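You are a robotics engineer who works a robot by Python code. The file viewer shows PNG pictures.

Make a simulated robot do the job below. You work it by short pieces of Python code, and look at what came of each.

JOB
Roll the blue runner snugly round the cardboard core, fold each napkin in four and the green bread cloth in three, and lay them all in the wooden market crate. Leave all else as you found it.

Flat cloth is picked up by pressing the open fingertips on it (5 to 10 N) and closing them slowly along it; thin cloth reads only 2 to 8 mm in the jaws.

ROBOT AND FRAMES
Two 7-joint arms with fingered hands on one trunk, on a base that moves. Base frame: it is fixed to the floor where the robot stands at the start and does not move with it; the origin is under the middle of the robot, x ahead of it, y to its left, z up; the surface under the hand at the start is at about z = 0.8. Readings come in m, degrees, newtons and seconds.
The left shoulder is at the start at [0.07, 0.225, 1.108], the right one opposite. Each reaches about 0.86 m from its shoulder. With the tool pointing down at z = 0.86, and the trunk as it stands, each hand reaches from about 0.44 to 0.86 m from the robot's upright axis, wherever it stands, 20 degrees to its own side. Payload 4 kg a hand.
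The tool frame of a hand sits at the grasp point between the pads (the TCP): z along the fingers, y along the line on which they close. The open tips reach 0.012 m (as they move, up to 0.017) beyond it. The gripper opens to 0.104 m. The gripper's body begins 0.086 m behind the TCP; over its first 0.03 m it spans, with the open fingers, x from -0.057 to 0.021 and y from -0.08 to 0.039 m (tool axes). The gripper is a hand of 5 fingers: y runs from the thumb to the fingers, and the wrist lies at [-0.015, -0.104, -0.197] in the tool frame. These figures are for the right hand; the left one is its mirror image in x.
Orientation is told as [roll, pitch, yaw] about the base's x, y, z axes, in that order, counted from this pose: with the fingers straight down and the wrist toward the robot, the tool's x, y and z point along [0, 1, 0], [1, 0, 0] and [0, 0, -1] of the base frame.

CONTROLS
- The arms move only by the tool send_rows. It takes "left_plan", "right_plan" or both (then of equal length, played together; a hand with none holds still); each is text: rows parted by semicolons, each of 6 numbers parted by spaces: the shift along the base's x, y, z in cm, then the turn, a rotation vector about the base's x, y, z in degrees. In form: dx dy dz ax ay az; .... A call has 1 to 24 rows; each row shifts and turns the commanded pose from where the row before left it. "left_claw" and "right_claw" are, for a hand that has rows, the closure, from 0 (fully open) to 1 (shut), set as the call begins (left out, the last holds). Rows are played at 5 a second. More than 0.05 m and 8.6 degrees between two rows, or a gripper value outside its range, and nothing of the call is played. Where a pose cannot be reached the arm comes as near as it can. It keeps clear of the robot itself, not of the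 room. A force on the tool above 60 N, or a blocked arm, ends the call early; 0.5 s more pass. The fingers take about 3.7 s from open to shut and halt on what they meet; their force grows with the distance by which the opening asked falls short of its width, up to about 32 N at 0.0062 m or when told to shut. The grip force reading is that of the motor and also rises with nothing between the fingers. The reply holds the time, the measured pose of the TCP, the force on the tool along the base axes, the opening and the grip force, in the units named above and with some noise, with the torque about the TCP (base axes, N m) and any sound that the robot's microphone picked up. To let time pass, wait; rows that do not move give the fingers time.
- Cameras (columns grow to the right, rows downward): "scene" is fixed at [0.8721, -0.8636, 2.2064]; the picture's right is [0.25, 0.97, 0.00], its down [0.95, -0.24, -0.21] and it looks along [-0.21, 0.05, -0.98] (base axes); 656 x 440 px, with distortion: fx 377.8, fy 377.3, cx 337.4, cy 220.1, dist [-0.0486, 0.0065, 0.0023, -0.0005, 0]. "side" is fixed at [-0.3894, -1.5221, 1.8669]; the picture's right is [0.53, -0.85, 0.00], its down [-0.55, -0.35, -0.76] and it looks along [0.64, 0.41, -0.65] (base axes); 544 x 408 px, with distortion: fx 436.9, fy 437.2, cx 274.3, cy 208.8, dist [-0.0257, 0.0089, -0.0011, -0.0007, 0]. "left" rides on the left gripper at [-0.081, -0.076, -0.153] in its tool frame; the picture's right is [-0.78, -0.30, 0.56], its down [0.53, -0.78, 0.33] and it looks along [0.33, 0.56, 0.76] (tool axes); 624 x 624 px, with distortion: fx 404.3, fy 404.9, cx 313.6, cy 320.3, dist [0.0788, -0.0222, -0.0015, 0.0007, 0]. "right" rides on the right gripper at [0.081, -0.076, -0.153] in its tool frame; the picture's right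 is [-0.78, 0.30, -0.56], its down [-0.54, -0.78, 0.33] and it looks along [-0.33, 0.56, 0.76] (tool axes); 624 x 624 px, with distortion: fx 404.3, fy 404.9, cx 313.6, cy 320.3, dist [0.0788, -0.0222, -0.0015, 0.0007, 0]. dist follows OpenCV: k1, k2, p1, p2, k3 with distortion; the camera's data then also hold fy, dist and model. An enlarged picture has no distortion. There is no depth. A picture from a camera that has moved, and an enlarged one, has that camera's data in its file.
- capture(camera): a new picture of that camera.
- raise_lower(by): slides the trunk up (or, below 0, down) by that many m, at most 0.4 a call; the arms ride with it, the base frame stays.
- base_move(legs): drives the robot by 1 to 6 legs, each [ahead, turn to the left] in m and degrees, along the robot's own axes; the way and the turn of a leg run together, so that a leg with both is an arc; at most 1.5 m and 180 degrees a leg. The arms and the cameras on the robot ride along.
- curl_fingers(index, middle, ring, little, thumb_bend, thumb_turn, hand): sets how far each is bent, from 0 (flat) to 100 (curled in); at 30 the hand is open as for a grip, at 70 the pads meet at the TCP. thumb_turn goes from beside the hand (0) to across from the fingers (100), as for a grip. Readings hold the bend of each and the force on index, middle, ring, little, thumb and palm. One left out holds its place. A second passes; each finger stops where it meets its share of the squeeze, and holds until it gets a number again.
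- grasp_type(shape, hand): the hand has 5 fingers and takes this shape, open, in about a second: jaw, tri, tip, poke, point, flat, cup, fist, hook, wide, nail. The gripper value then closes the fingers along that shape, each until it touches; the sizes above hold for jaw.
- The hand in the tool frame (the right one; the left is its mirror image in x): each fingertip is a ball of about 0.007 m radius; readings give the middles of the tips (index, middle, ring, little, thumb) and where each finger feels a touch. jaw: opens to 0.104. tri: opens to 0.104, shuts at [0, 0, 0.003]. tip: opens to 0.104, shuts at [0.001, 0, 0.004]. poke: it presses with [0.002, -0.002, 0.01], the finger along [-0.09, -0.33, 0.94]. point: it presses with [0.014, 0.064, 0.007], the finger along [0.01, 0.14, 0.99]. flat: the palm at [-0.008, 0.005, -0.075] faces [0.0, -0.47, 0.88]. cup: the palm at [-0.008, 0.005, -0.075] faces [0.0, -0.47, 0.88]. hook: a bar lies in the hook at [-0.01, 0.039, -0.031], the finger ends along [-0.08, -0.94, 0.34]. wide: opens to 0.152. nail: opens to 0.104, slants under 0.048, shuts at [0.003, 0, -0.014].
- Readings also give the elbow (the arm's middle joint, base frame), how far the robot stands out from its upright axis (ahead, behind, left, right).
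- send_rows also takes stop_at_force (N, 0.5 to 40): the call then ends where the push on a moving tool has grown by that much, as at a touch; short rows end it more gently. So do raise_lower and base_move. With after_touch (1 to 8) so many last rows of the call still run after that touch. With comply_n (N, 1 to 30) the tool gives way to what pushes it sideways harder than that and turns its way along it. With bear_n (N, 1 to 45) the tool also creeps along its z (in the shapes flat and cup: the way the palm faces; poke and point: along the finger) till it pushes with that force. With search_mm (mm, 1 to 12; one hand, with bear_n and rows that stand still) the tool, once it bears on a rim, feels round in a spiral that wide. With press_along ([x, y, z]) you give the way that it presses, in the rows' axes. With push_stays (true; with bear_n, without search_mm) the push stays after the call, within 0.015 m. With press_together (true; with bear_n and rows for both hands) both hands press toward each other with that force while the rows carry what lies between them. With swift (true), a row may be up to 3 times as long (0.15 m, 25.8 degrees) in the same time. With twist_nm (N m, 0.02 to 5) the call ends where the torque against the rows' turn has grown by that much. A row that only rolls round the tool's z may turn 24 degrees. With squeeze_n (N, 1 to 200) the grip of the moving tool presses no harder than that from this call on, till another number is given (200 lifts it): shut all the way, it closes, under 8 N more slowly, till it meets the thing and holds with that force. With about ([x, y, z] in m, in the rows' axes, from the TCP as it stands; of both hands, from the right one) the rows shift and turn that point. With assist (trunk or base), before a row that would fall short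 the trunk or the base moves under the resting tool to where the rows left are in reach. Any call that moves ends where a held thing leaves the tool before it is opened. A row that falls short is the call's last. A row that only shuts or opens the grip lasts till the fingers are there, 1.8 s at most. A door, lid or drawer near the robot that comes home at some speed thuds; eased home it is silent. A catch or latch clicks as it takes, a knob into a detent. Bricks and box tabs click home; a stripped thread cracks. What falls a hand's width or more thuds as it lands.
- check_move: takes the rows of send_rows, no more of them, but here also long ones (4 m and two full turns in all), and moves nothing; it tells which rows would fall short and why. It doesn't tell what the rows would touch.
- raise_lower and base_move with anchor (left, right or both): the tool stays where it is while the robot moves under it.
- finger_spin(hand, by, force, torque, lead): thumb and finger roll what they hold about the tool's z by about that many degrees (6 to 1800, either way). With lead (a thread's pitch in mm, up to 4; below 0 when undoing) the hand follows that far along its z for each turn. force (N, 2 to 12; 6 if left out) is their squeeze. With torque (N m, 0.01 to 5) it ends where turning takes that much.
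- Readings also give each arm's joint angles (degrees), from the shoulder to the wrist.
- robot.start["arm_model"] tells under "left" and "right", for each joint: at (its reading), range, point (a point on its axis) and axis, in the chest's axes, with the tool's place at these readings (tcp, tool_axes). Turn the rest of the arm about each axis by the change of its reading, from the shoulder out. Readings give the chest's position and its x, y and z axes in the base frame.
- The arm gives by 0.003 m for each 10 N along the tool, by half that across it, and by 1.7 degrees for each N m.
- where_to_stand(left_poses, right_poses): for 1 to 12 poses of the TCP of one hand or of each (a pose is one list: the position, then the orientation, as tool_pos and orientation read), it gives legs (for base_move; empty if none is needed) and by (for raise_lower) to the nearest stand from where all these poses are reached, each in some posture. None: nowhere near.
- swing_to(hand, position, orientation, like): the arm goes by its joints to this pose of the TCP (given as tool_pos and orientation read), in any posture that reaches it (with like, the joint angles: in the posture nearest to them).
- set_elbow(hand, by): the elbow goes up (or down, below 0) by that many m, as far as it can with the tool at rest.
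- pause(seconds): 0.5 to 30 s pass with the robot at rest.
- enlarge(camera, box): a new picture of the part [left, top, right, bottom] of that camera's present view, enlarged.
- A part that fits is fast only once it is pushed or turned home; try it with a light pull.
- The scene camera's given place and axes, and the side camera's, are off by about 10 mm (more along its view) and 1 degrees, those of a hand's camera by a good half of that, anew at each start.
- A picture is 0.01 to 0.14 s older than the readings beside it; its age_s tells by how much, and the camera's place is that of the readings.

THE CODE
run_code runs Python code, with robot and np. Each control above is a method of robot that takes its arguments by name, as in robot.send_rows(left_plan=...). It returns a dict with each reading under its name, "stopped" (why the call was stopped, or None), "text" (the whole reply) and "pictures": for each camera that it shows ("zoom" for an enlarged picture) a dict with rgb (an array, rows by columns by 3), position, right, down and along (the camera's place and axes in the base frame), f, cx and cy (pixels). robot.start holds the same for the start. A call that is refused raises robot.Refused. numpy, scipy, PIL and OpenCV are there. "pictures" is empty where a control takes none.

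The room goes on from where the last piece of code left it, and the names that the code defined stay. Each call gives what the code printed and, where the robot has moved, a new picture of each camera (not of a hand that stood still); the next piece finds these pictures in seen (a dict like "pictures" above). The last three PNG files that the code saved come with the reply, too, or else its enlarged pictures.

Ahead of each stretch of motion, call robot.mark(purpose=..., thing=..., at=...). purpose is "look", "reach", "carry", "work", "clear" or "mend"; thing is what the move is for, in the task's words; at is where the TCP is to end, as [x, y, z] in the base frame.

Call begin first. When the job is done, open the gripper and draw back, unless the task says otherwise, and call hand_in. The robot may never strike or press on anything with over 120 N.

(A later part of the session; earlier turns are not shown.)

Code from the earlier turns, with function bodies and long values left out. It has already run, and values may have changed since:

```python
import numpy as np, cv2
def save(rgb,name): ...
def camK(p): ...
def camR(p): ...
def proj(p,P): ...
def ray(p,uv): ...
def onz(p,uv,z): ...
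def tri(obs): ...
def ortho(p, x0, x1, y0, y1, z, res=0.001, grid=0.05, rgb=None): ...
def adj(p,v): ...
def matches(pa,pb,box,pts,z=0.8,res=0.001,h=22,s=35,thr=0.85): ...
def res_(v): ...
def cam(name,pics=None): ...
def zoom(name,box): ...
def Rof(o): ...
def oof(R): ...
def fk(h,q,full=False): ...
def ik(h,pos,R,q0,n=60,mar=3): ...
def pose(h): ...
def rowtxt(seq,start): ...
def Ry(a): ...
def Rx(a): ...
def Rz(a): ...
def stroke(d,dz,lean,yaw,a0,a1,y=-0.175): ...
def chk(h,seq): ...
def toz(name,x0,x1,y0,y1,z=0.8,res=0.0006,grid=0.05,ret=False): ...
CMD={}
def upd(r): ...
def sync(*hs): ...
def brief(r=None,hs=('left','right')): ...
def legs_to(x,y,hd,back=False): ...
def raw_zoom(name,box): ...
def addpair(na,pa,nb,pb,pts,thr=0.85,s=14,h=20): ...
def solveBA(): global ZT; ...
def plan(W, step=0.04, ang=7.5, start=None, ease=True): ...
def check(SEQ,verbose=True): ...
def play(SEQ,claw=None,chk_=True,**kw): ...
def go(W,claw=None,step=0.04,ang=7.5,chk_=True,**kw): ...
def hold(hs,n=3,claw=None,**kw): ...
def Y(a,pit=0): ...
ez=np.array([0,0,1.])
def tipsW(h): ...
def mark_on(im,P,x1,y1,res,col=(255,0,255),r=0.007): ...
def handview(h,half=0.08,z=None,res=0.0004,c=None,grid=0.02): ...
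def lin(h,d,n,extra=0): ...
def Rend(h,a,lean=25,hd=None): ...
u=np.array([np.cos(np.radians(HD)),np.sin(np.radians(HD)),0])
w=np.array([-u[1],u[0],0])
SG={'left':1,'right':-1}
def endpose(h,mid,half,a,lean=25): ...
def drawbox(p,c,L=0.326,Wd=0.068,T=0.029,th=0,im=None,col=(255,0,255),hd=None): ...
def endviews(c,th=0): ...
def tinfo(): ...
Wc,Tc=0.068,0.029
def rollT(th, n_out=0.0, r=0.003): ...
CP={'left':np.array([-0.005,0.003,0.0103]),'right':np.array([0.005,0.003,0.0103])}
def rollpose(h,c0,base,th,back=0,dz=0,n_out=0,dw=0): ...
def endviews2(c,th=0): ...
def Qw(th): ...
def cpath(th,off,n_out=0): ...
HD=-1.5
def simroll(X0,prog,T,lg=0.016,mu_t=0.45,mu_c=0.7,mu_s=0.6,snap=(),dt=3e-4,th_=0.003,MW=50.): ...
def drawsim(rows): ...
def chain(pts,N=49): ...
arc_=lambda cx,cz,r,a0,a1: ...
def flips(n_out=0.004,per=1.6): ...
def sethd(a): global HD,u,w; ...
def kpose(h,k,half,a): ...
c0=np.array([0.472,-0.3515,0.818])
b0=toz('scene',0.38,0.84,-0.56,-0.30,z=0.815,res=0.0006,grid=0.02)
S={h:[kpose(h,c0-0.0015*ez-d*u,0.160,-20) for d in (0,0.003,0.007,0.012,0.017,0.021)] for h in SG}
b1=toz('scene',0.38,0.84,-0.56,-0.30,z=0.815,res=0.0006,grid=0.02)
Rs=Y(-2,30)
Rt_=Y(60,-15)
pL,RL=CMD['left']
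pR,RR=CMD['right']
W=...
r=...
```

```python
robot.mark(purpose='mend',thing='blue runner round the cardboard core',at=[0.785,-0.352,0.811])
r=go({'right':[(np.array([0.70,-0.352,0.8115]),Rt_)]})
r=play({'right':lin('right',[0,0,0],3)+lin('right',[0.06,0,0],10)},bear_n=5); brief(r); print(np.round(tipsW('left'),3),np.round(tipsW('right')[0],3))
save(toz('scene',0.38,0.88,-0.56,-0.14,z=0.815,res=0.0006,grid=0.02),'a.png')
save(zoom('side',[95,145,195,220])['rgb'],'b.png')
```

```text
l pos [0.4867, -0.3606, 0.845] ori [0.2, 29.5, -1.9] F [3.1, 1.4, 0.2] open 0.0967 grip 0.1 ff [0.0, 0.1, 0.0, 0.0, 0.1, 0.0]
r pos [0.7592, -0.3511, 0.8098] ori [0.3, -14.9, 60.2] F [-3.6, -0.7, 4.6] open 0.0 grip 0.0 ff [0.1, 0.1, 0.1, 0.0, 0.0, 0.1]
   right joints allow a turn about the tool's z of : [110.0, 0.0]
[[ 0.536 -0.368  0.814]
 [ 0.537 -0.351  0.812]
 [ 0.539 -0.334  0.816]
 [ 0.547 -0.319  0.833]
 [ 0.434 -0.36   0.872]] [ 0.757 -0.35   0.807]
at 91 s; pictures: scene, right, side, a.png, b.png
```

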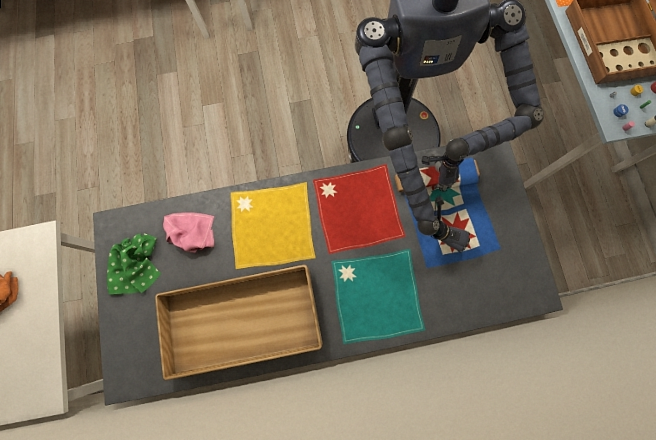

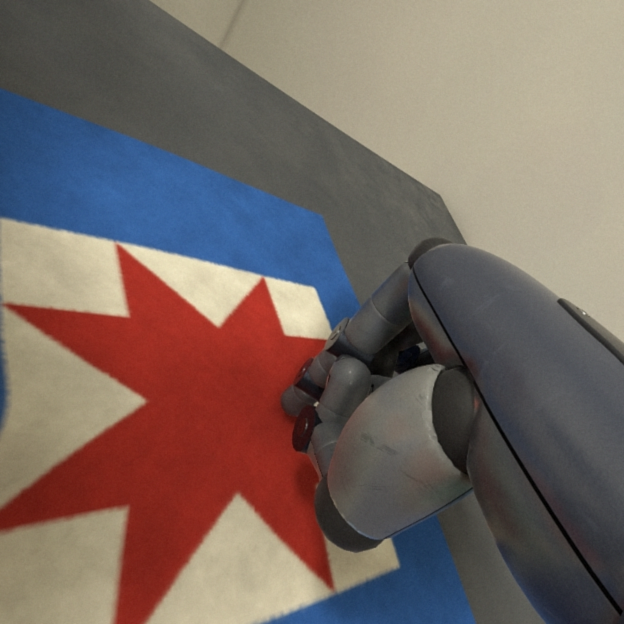

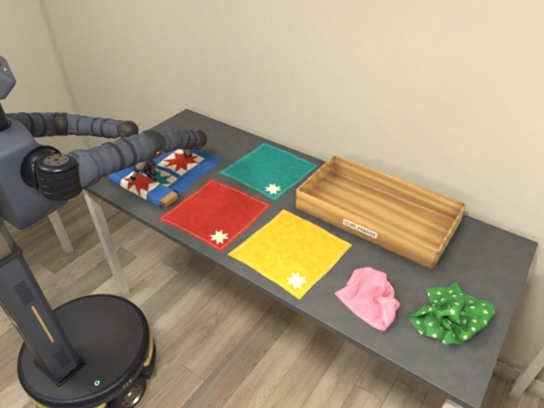

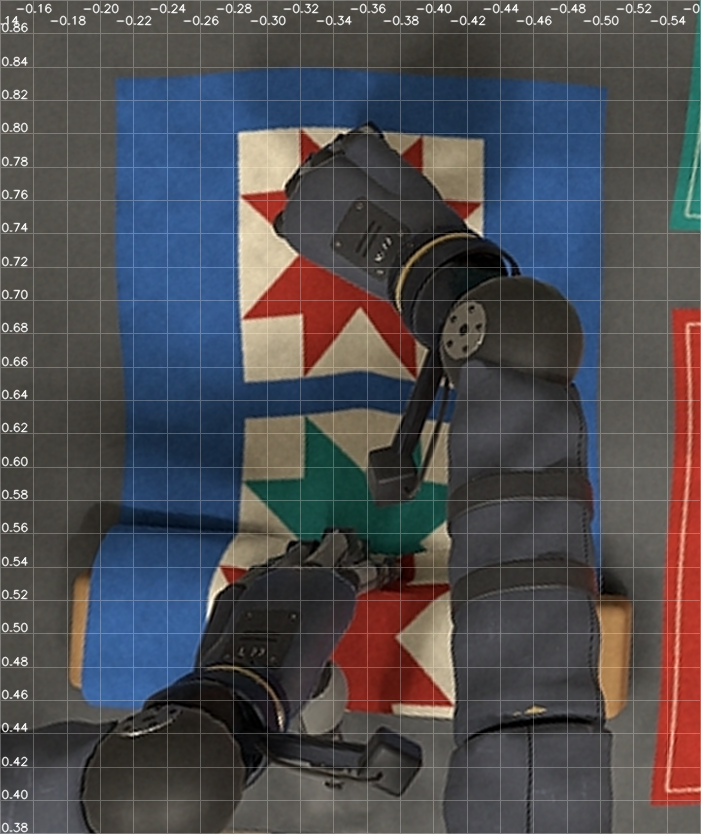

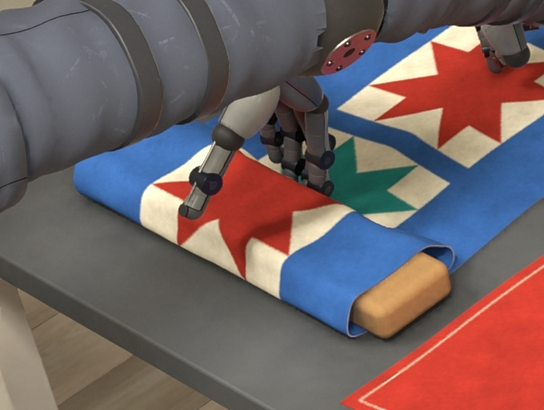

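```python
save(cam('left')['rgb'],'a.png')
save(zoom('left',[170,180,450,460])['rgb'],'b.png')
save(zoom('side',[150,180,190,210])['rgb'],'c.png')
```

```text
at 91 s; pictures: a.png, b.png, c.png
```

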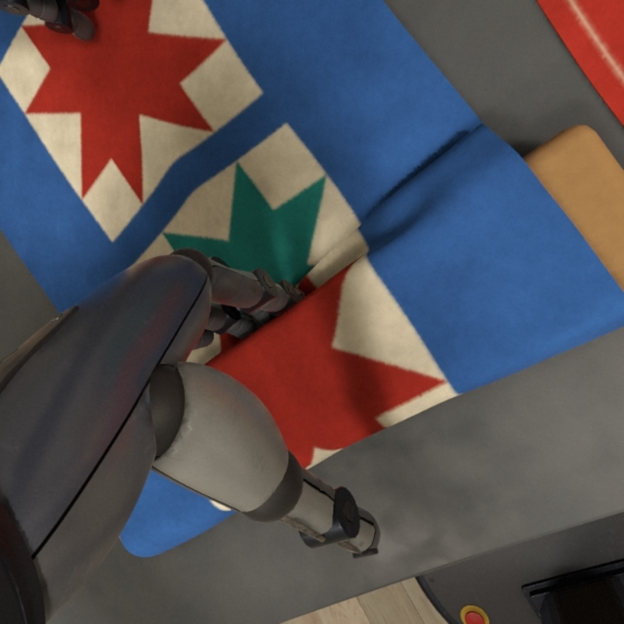

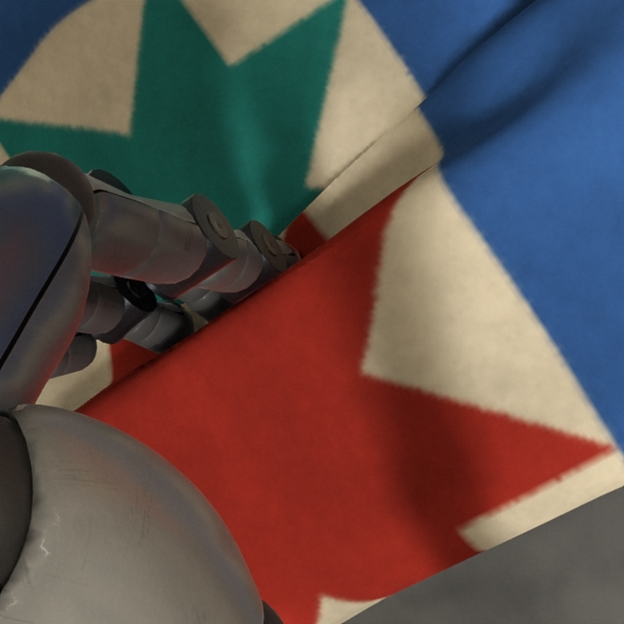

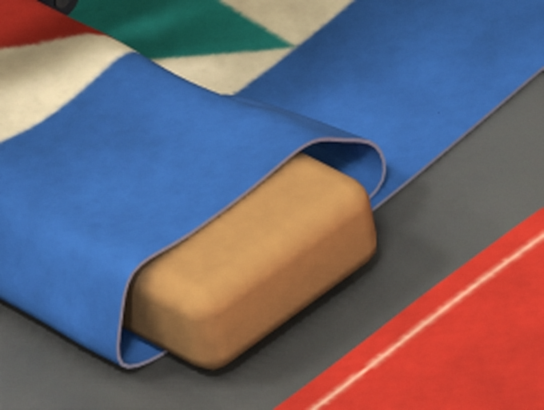

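```python
robot.mark(purpose='mend',thing='blue runner round the cardboard core',at=[0.42,-0.361,0.873])
r=go({'left':[(np.array([0.490,-0.361,0.865]),Rs),(np.array([0.484,-0.361,0.883]),Rs),(np.array([0.468,-0.361,0.876]),Rs)]},step=0.015)
r=play({'left':lin('left',[0,0,0],3)+lin('left',[-0.045,0,0],8)},bear_n=3,press_along=[0,0,-1]); brief(r); print(np.round(tipsW('left'),3),np.round(tipsW('right')[0],3))
save(toz('scene',0.38,0.88,-0.56,-0.14,z=0.815,res=0.0006,grid=0.02),'a.png')
save(zoom('side',[95,145,195,220])['rgb'],'b.png')
```

```text
l pos [0.423, -0.3604, 0.8719] ori [0.3, 29.4, -1.9] F [1.2, 0.9, 1.3] open 0.096 grip 0.0 ff [0.1, 0.0, 0.0, 0.0, 0.0, 0.0]
r pos [0.7605, -0.3511, 0.81] ori [0.1, -15.0, 60.1] F [0.0, 0.6, 4.3] open 0.0 grip 0.0 ff [0.1, 0.0, 0.1, 0.0, 0.0, 0.0]
   left joints allow a turn about the tool's z of : [210.0, -70.0]
[[ 0.473 -0.368  0.84 ]
 [ 0.472 -0.351  0.84 ]
 [ 0.476 -0.334  0.843]
 [ 0.483 -0.319  0.86 ]
 [ 0.371 -0.359  0.9  ]] [ 0.759 -0.349  0.807]
at 96 s; pictures: scene, left, side, a.png, b.png
```

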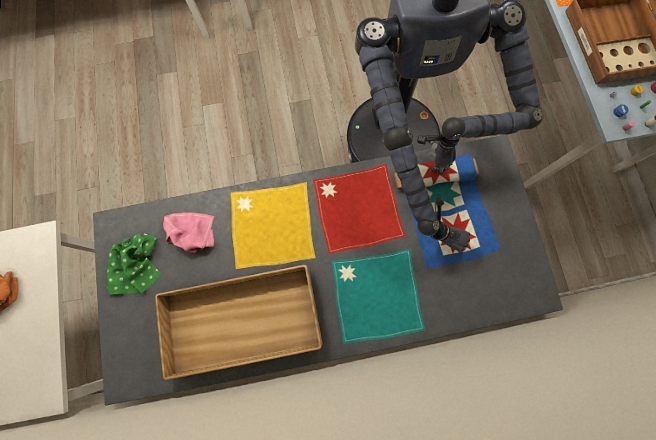

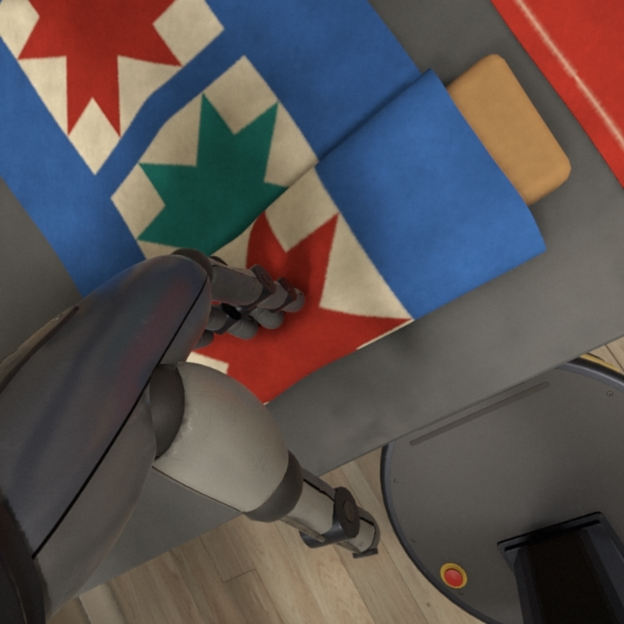

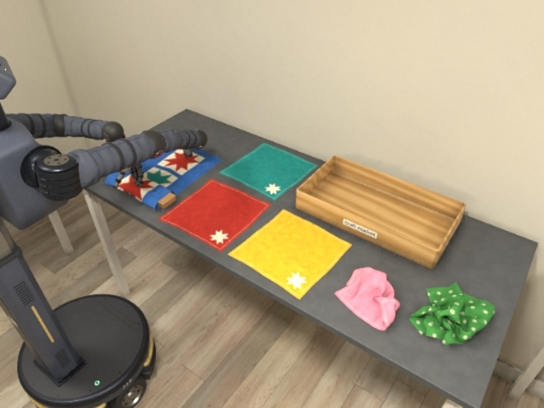

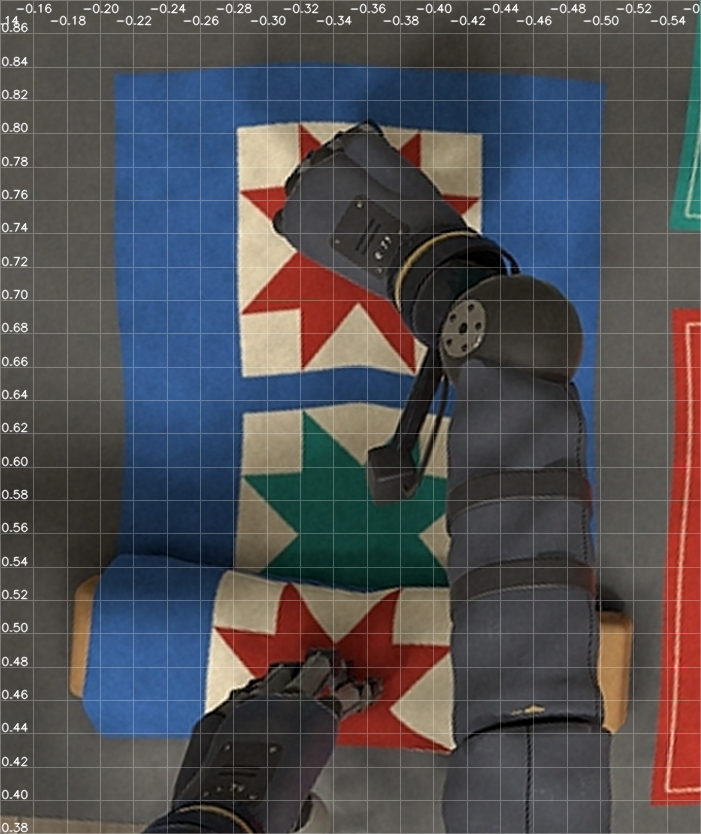

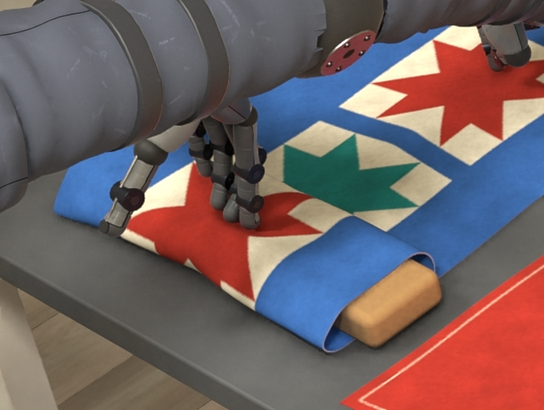

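```python
sync('left')
def tipP(x,z,y=-0.361): return (np.array([x-0.050,y,z+0.032]),Rs)
robot.mark(purpose='mend',thing='blue runner round the cardboard core',at=list(tipP(0.502,0.817)[0]))
r=go({'left':[tipP(0.474,0.862),tipP(0.53,0.866),tipP(0.558,0.845),tipP(0.556,0.818)]},step=0.025)
r=go({'left':[tipP(0.512,0.818)]},step=0.006); brief(r)
save(toz('scene',0.38,0.88,-0.56,-0.14,z=0.815,res=0.0006,grid=0.02),'a.png')
save(zoom('side',[95,145,195,220])['rgb'],'b.png')
```

```text
l pos [0.4619, -0.361, 0.8495] ori [-0.2, 30.1, -2.2] F [2.0, 2.2, -0.2] open 0.0967 grip 0.0 ff [0.1, 0.0, 0.0, 0.0, 0.0, 0.0]
r pos [0.7607, -0.3517, 0.8089] ori [0.1, -14.8, 60.1] F [0.0, 0.2, 2.7] open 0.0 grip 0.1 ff [0.4, 0.0, 0.0, 0.1, 0.0, 0.1]
   right_touch : [[0.0065, -0.0081, 0.0068], None, None, None, None]
   left joints allow a turn about the tool's z of : [160.0, -60.0]
at 101 s; pictures: scene, left, side, a.png, b.png
```

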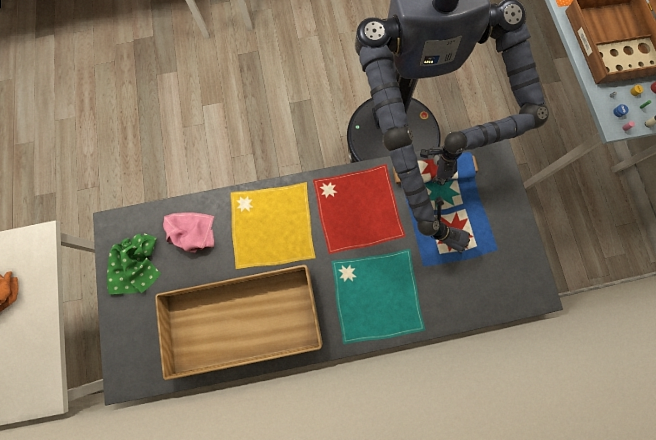

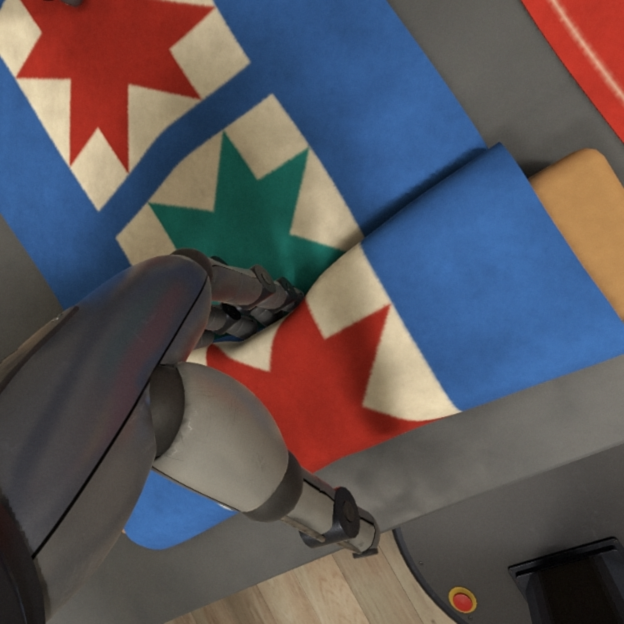

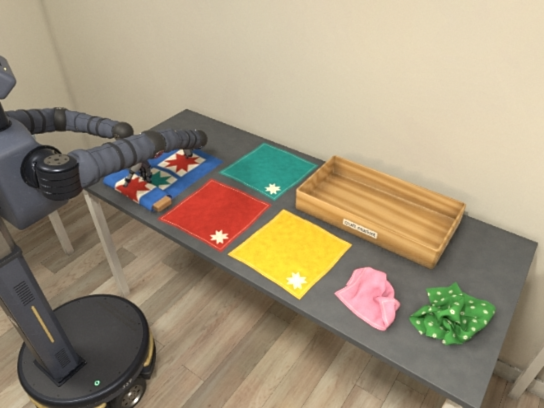

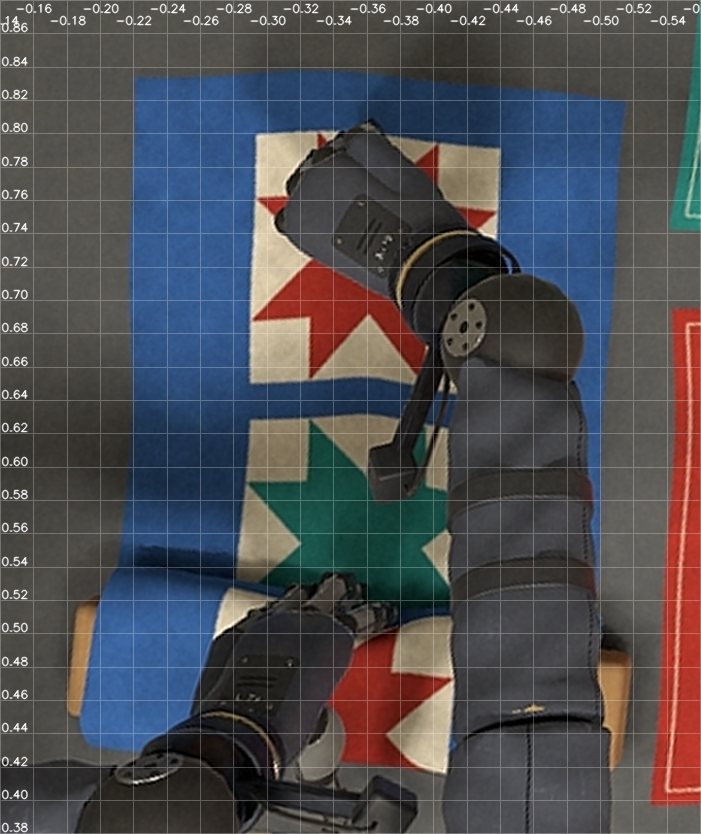

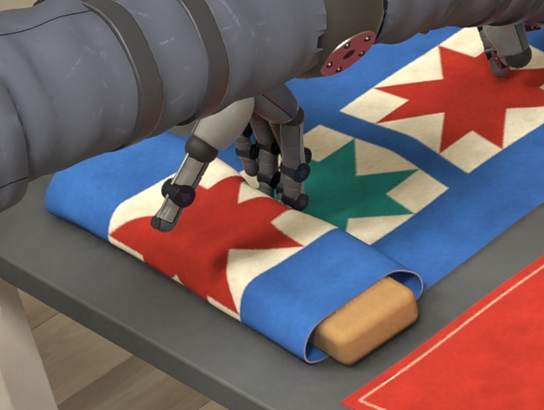

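```python
sync('right')
robot.mark(purpose='mend',thing='blue runner round the cardboard core',at=[0.783,-0.352,0.809])
S={'right':lin('right',[0,0,0],2)+lin('right',[0.024,0,0],4)}
print(check(S))
r=play(S,bear_n=8); brief(r)
save(toz('scene',0.38,0.88,-0.56,-0.14,z=0.815,res=0.0006,grid=0.02),'a.png')
save(zoom('side',[130,170,180,215])['rgb'],'b.png')
save(cam('left')['rgb'],'c.png')
```

```text
CHECK 6 rows: ['right hand would fall short: row 4, 5, 6 (row 4: joint 3 at its end (1 is at the shoulder); short by 0.004 m and 0.0 degrees; the last pose is in reach with the trunk moved by -0.05 m; with assist the robot looks for a place from which the rows are in reach)']
False
CHECK 6 rows: ['right hand would fall short: row 4, 5, 6 (row 4: joint 3 at its end (1 is at the shoulder); short by 0.004 m and 0.0 degrees; the last pose is in reach with the trunk moved by -0.05 m; with assist the robot looks for a place from which the rows are in reach)']
Traceback (most recent call last):
  File "code45", line 6, in <module>
    r=play(S,bear_n=8); brief(r)
  File "code12", line 28, in play
    if chk_ and not check(SEQ): raise RuntimeError('out of reach')
                                ^^^^^^^^^^^^^^^^^^^^^^^^^^^^^^^^^^
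RuntimeError: out of reach
at 101 s; pictures: scene, side
```

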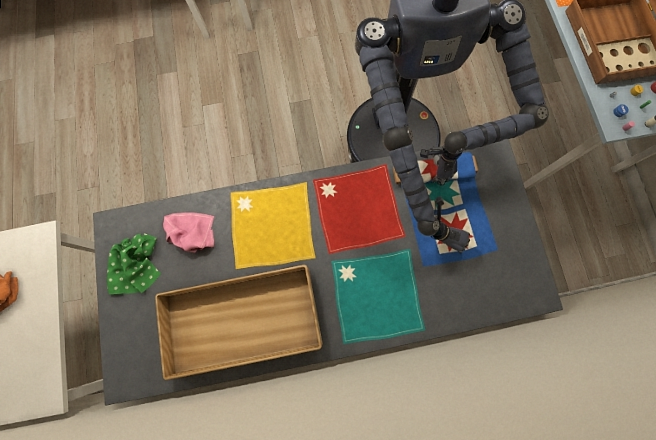

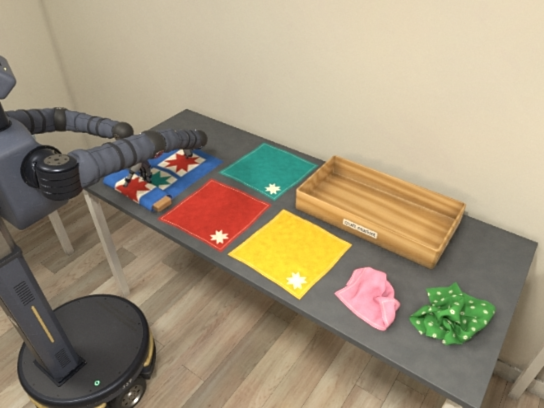

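```python
p,R=CMD['right']; k=p+R@np.array([0.002,-0.002,0.008])
seq=[(p,R)]*2
for f in (0.25,0.5,0.75,1):
    Rn=Y(60-14*f,-15-6*f); seq.append((k+np.array([0.024*f,0,0])-Rn@np.array([0.002,-0.002,0.008]),Rn))
r=play({'right':seq},bear_n=8,press_along=[0,0,-1]); brief(r)
save(toz('scene',0.38,0.88,-0.56,-0.14,z=0.815,res=0.0006,grid=0.02),'a.png')
save(zoom('side',[130,170,180,215])['rgb'],'b.png')
save(cam('left')['rgb'],'c.png')
```

```text
l pos [0.4615, -0.3613, 0.8502] ori [-0.1, 29.9, -2.2] F [3.5, 2.3, -0.1] open 0.0967 grip 0.0 ff [0.0, 0.0, 0.0, 0.0, 0.0, 0.0]
r pos [0.7824, -0.3526, 0.8094] ori [0.3, -21.1, 45.7] F [-5.5, -0.3, 8.0] open 0.0 grip 0.1 ff [0.2, 0.0, 0.1, 0.0, 0.0, 0.0]
   right joints allow a turn about the tool's z of : [100.0, -10.0]
at 105 s; pictures: scene, right, side, a.png, b.png, c.png
```

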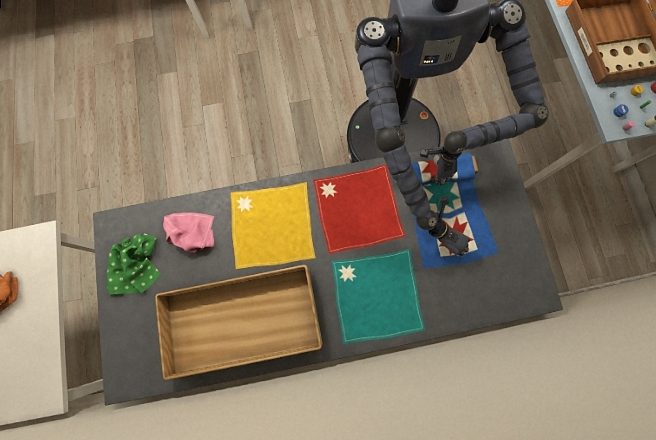

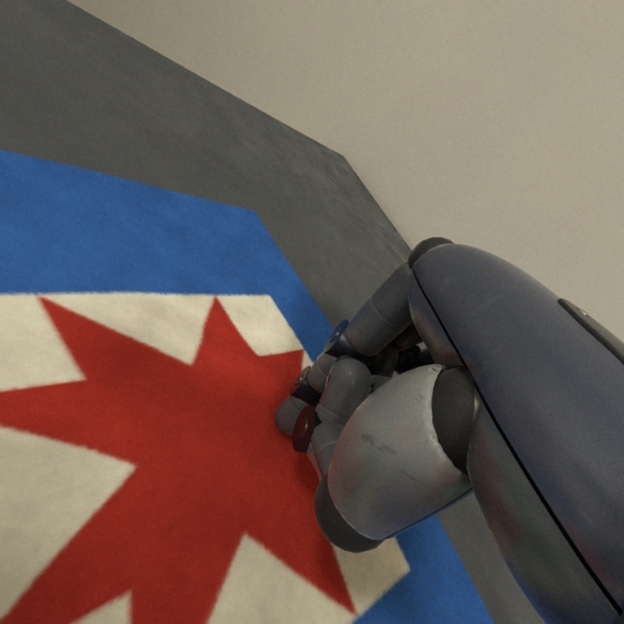

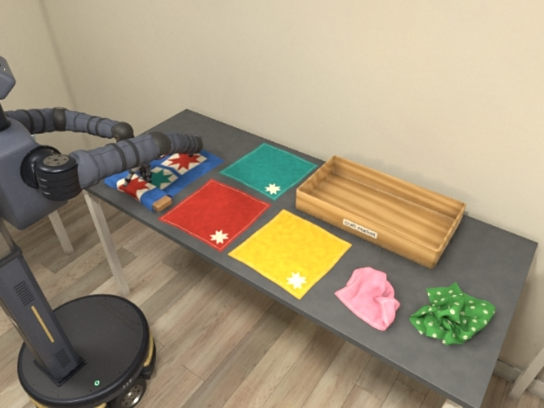

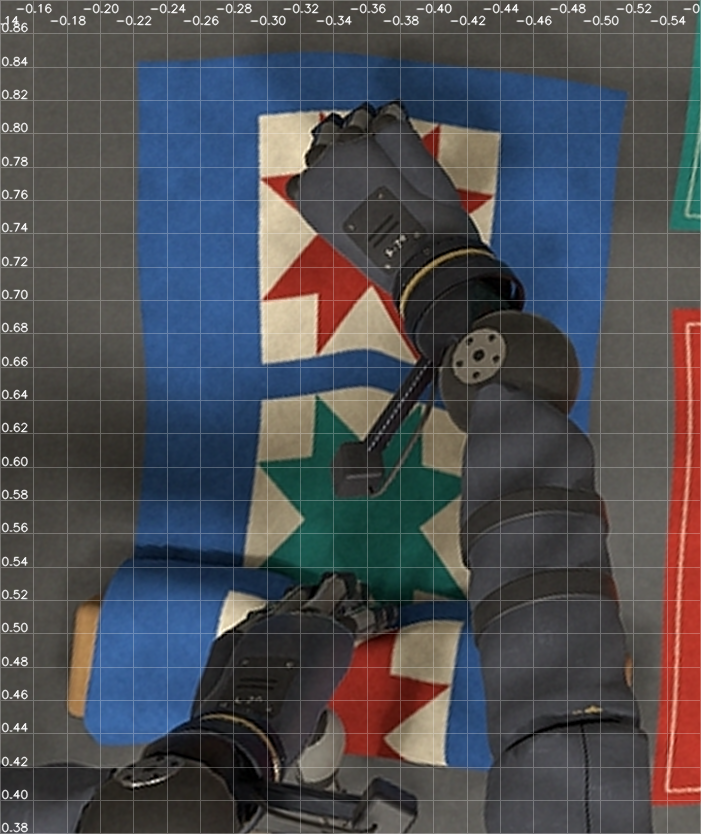

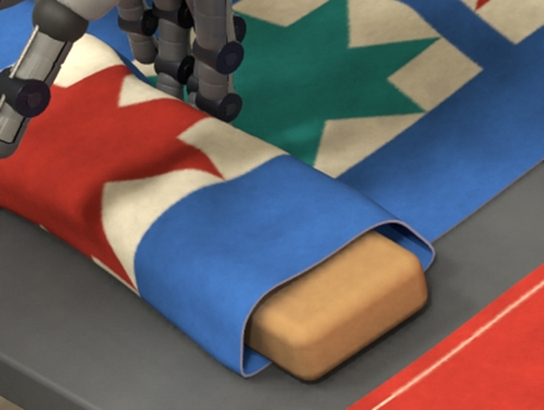

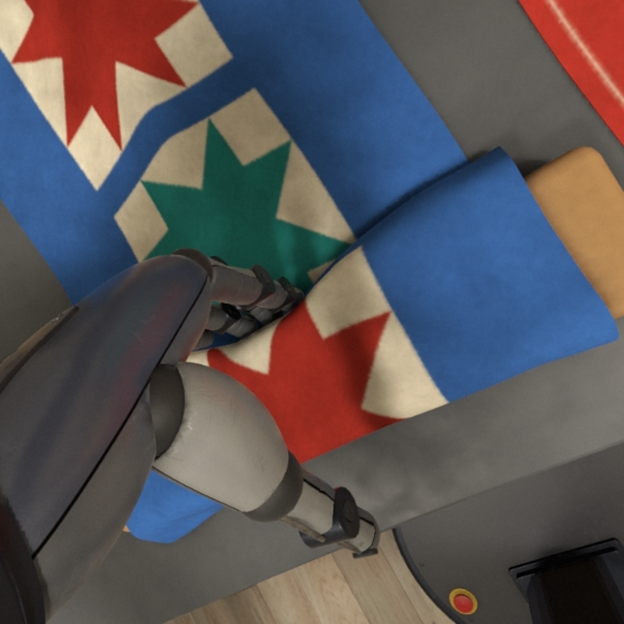

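```python
sync()
robot.mark(purpose='mend',thing='blue runner round the cardboard core',at=list(tipP(0.504,0.82,-0.265)[0]))
Rt2=Y(46,-21)
W={'left':[tipP(0.535,0.824),tipP(0.555,0.83,-0.31),tipP(0.558,0.82,-0.265)],
   'right':[(np.array([0.776,-0.352,0.828]),Rt2),(np.array([0.76,-0.30,0.832]),Rt2),(np.array([0.735,-0.257,0.815]),Rt2)]}
r=go(W,step=0.025); sync('right')
r=go({'right':[(np.array([0.735,-0.257,0.811]),Rt2)]})
r=hold(['right'],4,bear_n=8,press_along=[0,0,-1],push_stays=True)
r=go({'left':[tipP(0.503,0.82,-0.265)]},step=0.01); brief(r)
save(toz('scene',0.38,0.88,-0.56,-0.14,z=0.815,res=0.0006,grid=0.02),'a.png')
save(zoom('side',[95,145,195,220])['rgb'],'b.png')
```

```text
l pos [0.4531, -0.2649, 0.8515] ori [0.0, 30.4, -1.6] F [1.4, 1.8, -2.1] open 0.0967 grip 0.1 ff [0.1, 0.0, 0.0, 0.1, 0.1, 0.0]
r pos [0.7356, -0.2564, 0.8098] ori [-0.2, -21.4, 45.9] F [1.9, -0.1, 8.7] open 0.0 grip 0.1 ff [0.1, 0.0, 0.0, 0.0, 0.0, 0.0]
   right_still pressing with : 8
   left joints allow a turn about the tool's z of : [180.0, -90.0]
at 111 s; pictures: scene, right, left, side, a.png, b.png
```

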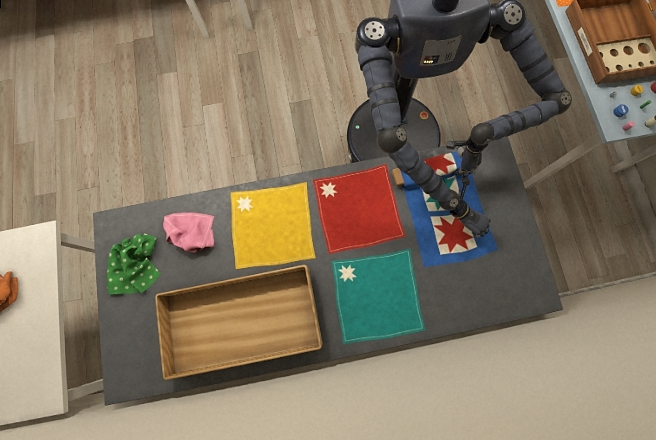

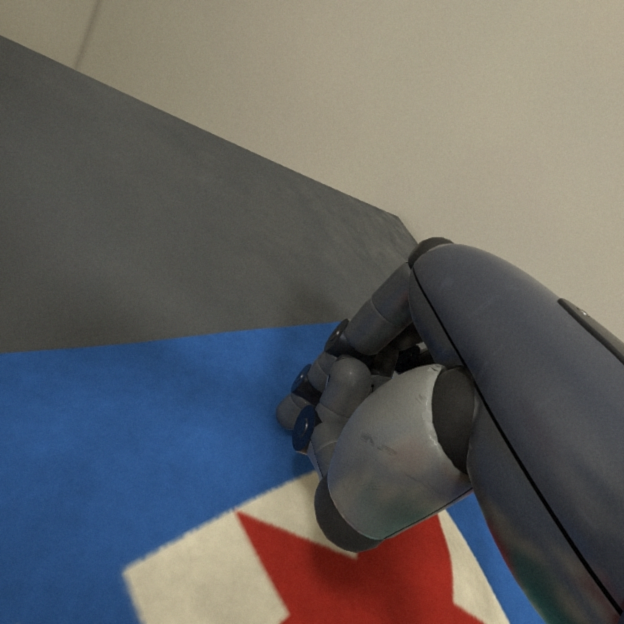

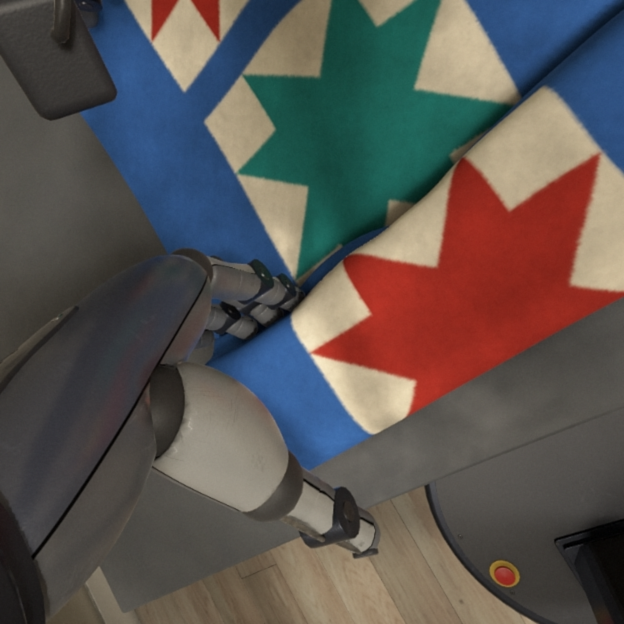

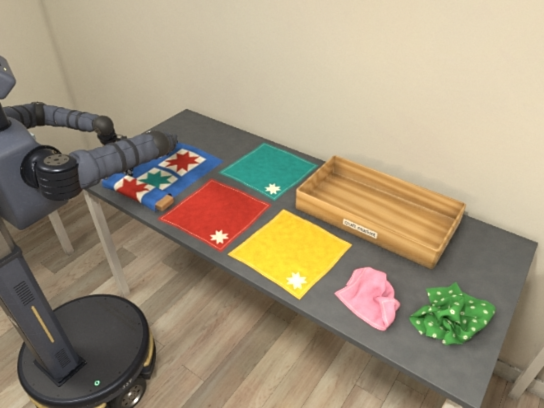

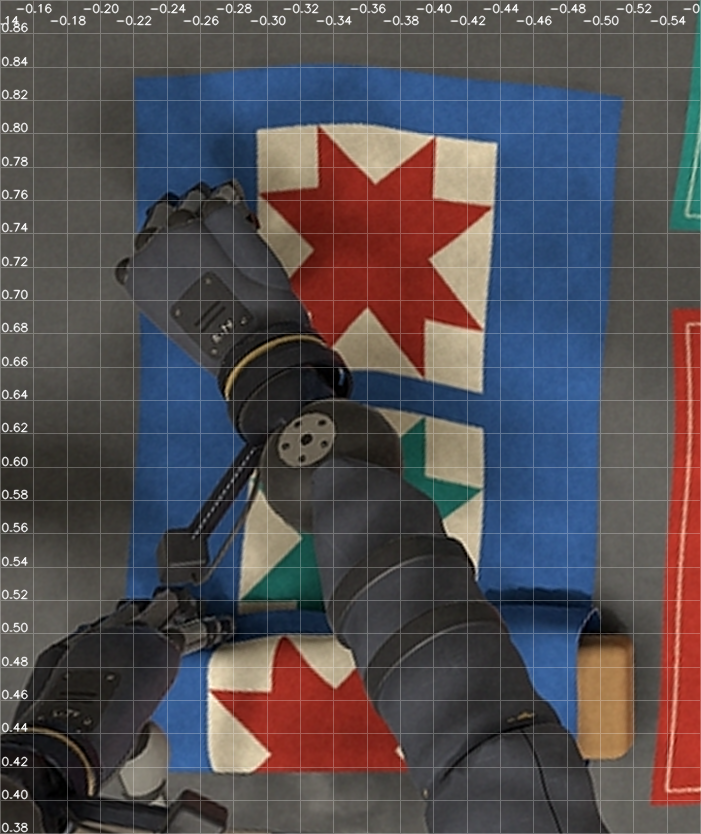

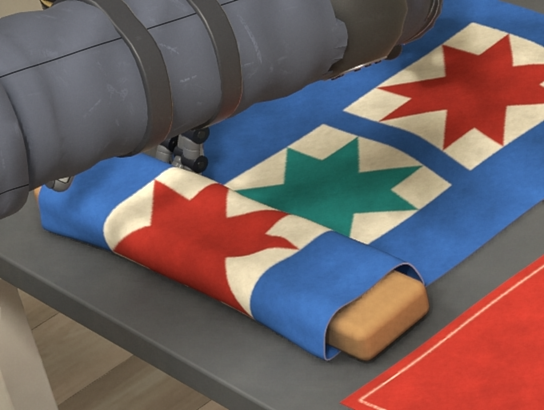

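```python
sync(); sethd(0.5)
robot.mark(purpose='reach',thing='cardboard core',at=[0.445,-0.54,0.83])
c0=np.array([0.461,-0.351,0.8145])
W={'left':[tipP(0.522,0.83,-0.262),tipP(0.53,0.865,-0.23),(np.array([0.46,-0.15,0.89]),Rend('left',-15))],
   'right':[(np.array([0.735,-0.262,0.835]),Rt2),(np.array([0.66,-0.42,0.875]),Y(25,-22)),(np.array([0.47,-0.55,0.875]),Rend('right',-25))]}
r=go(W); r=upd(robot.grasp_type(shape='poke',hand='left')); sync()
r=go({h:[kpose(h,c0-0.012*u+0.002*ez,0.178,-35)] for h in SG},step=0.025); brief(r)
save(toz('scene',0.38,0.88,-0.56,-0.14,z=0.822,res=0.0006,grid=0.02),'a.png')
save(endviews2(c0,0),'b.png')
```

```text
l pos [0.4397, -0.1643, 0.8204] ori [-25.3, -34.6, 0.6] F [0.8, -0.4, 1.7] open 0.0 grip 0.2 ff [0.0, 0.0, 0.0, 0.0, 0.0, 0.0]
r pos [0.4432, -0.5384, 0.8208] ori [24.9, -35.1, 0.5] F [-0.2, -0.5, 0.8] open 0.0 grip 0.1 ff [0.0, 0.1, 0.1, 0.1, 0.0, 0.0]
   left joints allow a turn about the tool's z of : [80.0, -120.0]
   right joints allow a turn about the tool's z of : [40.0, -50.0]
at 117 s; pictures: scene, right, left, side, a.png, b.png
```

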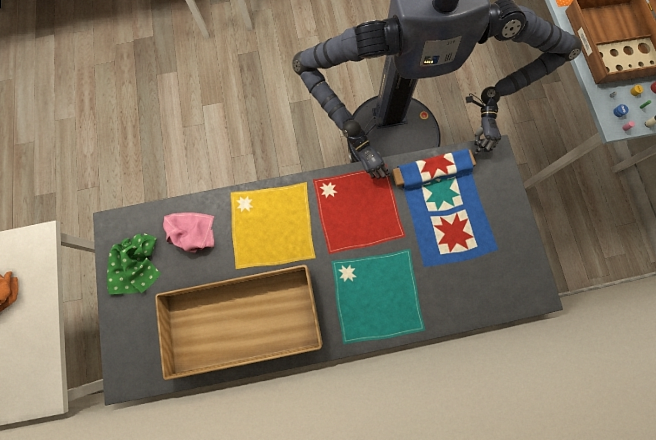

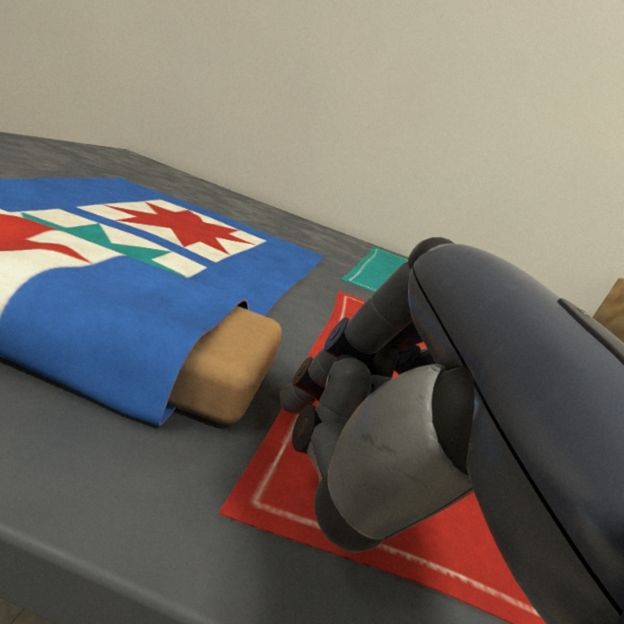

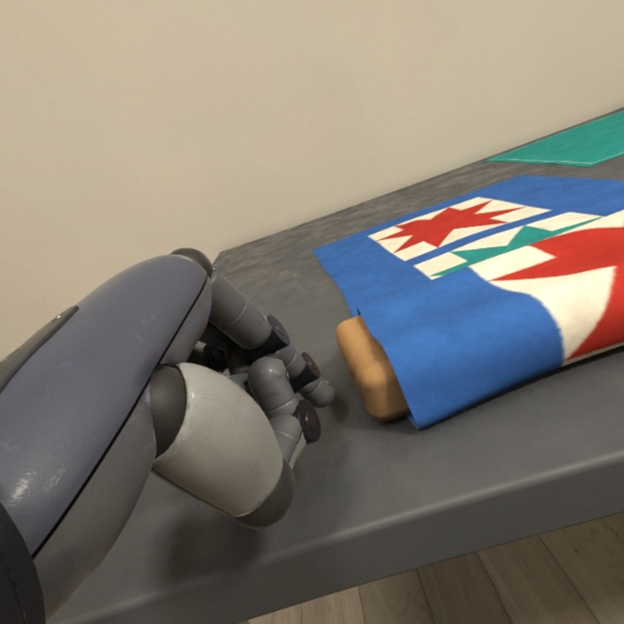

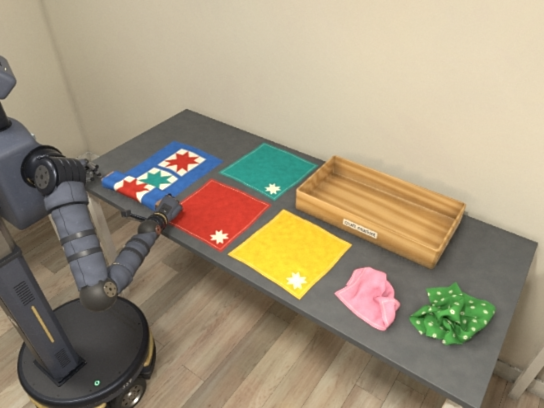

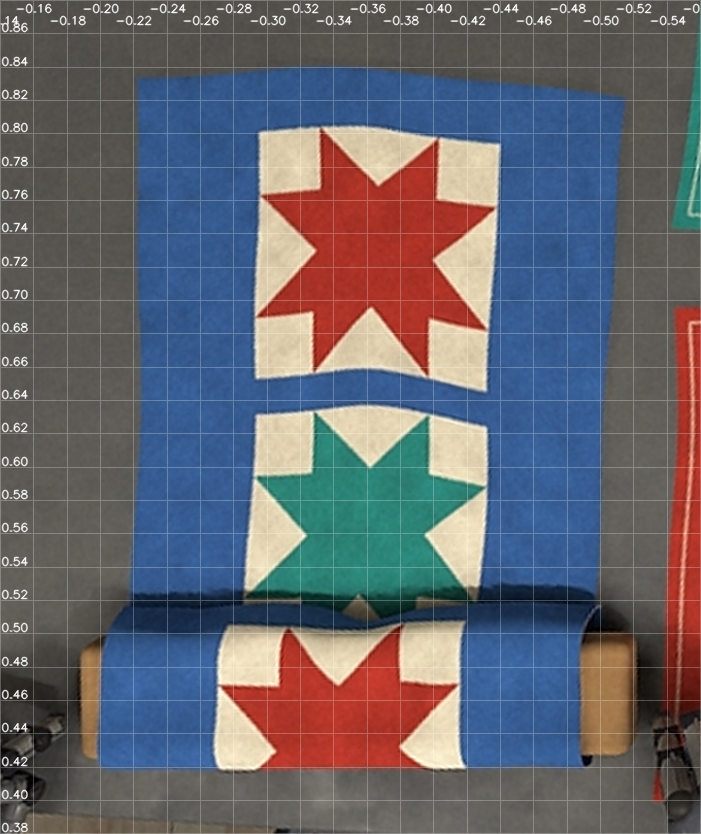

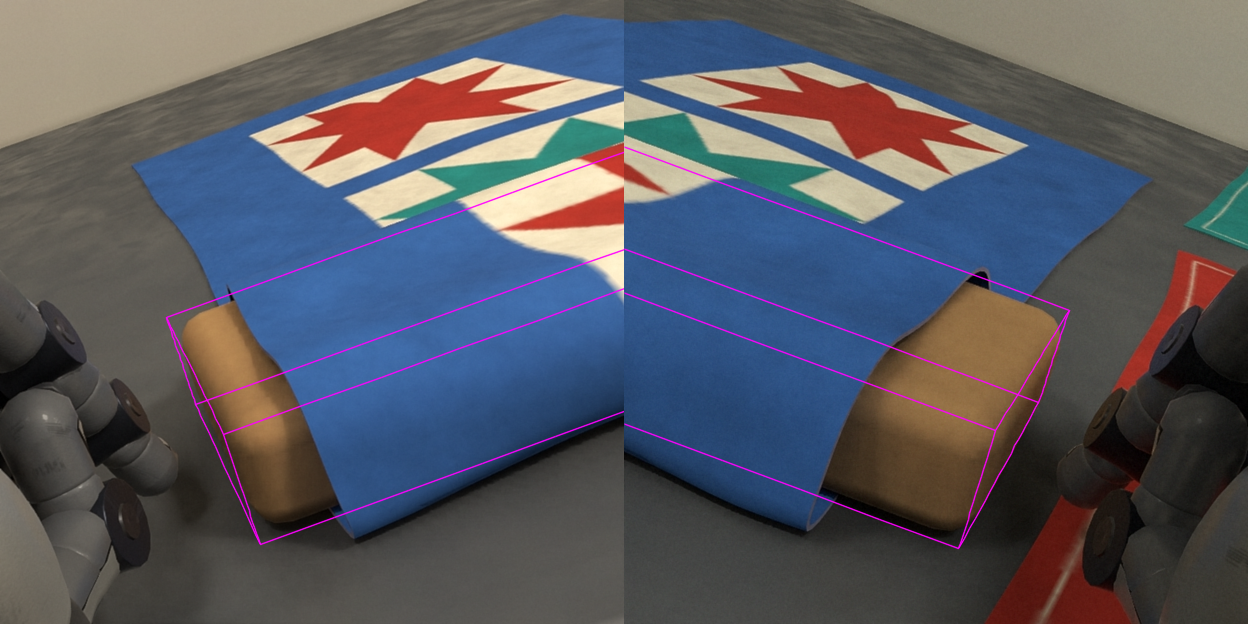

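```python
X1=chain([(0.032,0.0045)]+arc_(0.039,0.0183,0.0138,-90,90)+arc_(-0.026,0.0168,0.0153,90,270)+[(0.6,0.0015)])
def flips2(d,hov=0.003,per=1.6,t0=0.3,t1=1.1):
    def prog(t):
        f0=np.clip((t-t0)/(t1-t0),0,1)
        k=max(0,t-t1)/per;i=int(k);f=min(1,(k-i)/0.9);th=180*f
        x=i*rollT(180,0.004,0.006)[0]+rollT(th,0.004,0.006)[0]-d*f0
        return x,0.001+180*i+th,(Tc/2+0.003+hov*min(1,t/t0) if t<t1 else 0)
    return prog
import functools
def sim2(X,prog,T,**k):
    return simroll(X,lambda t:(lambda a:(a[0],a[1]-0.001 if t==0 else a[1],a[2]))(prog(t)),T,**k)
sn=[1.1,1.1+0.72,1.1+1.6,1.1+3.2,1.1+4.8,1.1+6.4]
rows=[sim2(X1,flips2(d),7.51,snap=sn,lg=lg,mu_c=0.8,mu_s=0.8) for lg,d in ((0.016,0),(0.016,0.02),(0.016,0.035),(0.02,0),(0.02,0.02),(0.02,0.035))]
save(drawsim(rows),'a.png')
```

```text
at 117 s; pictures: a.png
```

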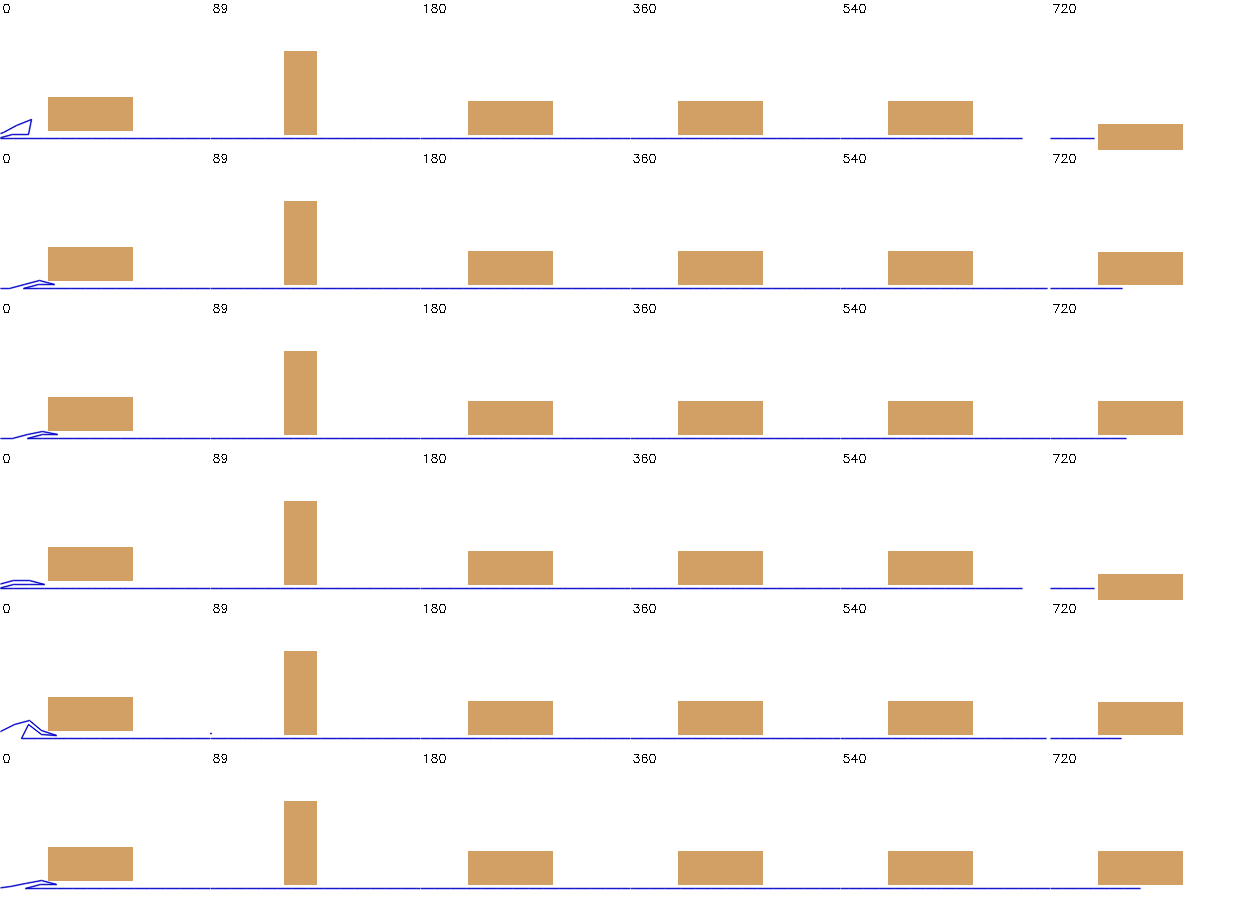

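```python
def flips2(d,hov=0.003,per=1.6,t0=0.3,t1=1.1):
    def prog(t):
        f0=np.clip((t-t0)/(t1-t0),0,1)
        k=max(0,t-t1)/per;i=int(k);f=min(1,(k-i)/0.9);th=180*f
        x=i*rollT(180,0.004,0.006)[0]+rollT(th,0.004,0.006)[0]-d*f0
        return x,180*i+th,(Tc/2+0.003+hov*min(1,t/t0) if t<t1 else 0)
    return prog
X1=chain([(0.036,0.0045)]+arc_(0.039,0.0208,0.0163,-90,90)+arc_(-0.027,0.0193,0.0178,90,270)+[(0.6,0.0015)])
sn=[1.1,1.1+0.72,1.1+1.6,1.1+3.2,1.1+4.8,1.1+6.3]
rows=[simroll(X1,flips2(d),7.41,snap=sn,lg=lg,mu_c=0.8,mu_s=0.8) for lg,d in ((0.016,0),(0.016,0.02),(0.016,0.035),(0.02,0),(0.02,0.02),(0.02,0.035))]
save(drawsim(rows),'a.png')
```

```text
at 117 s; pictures: a.png
```

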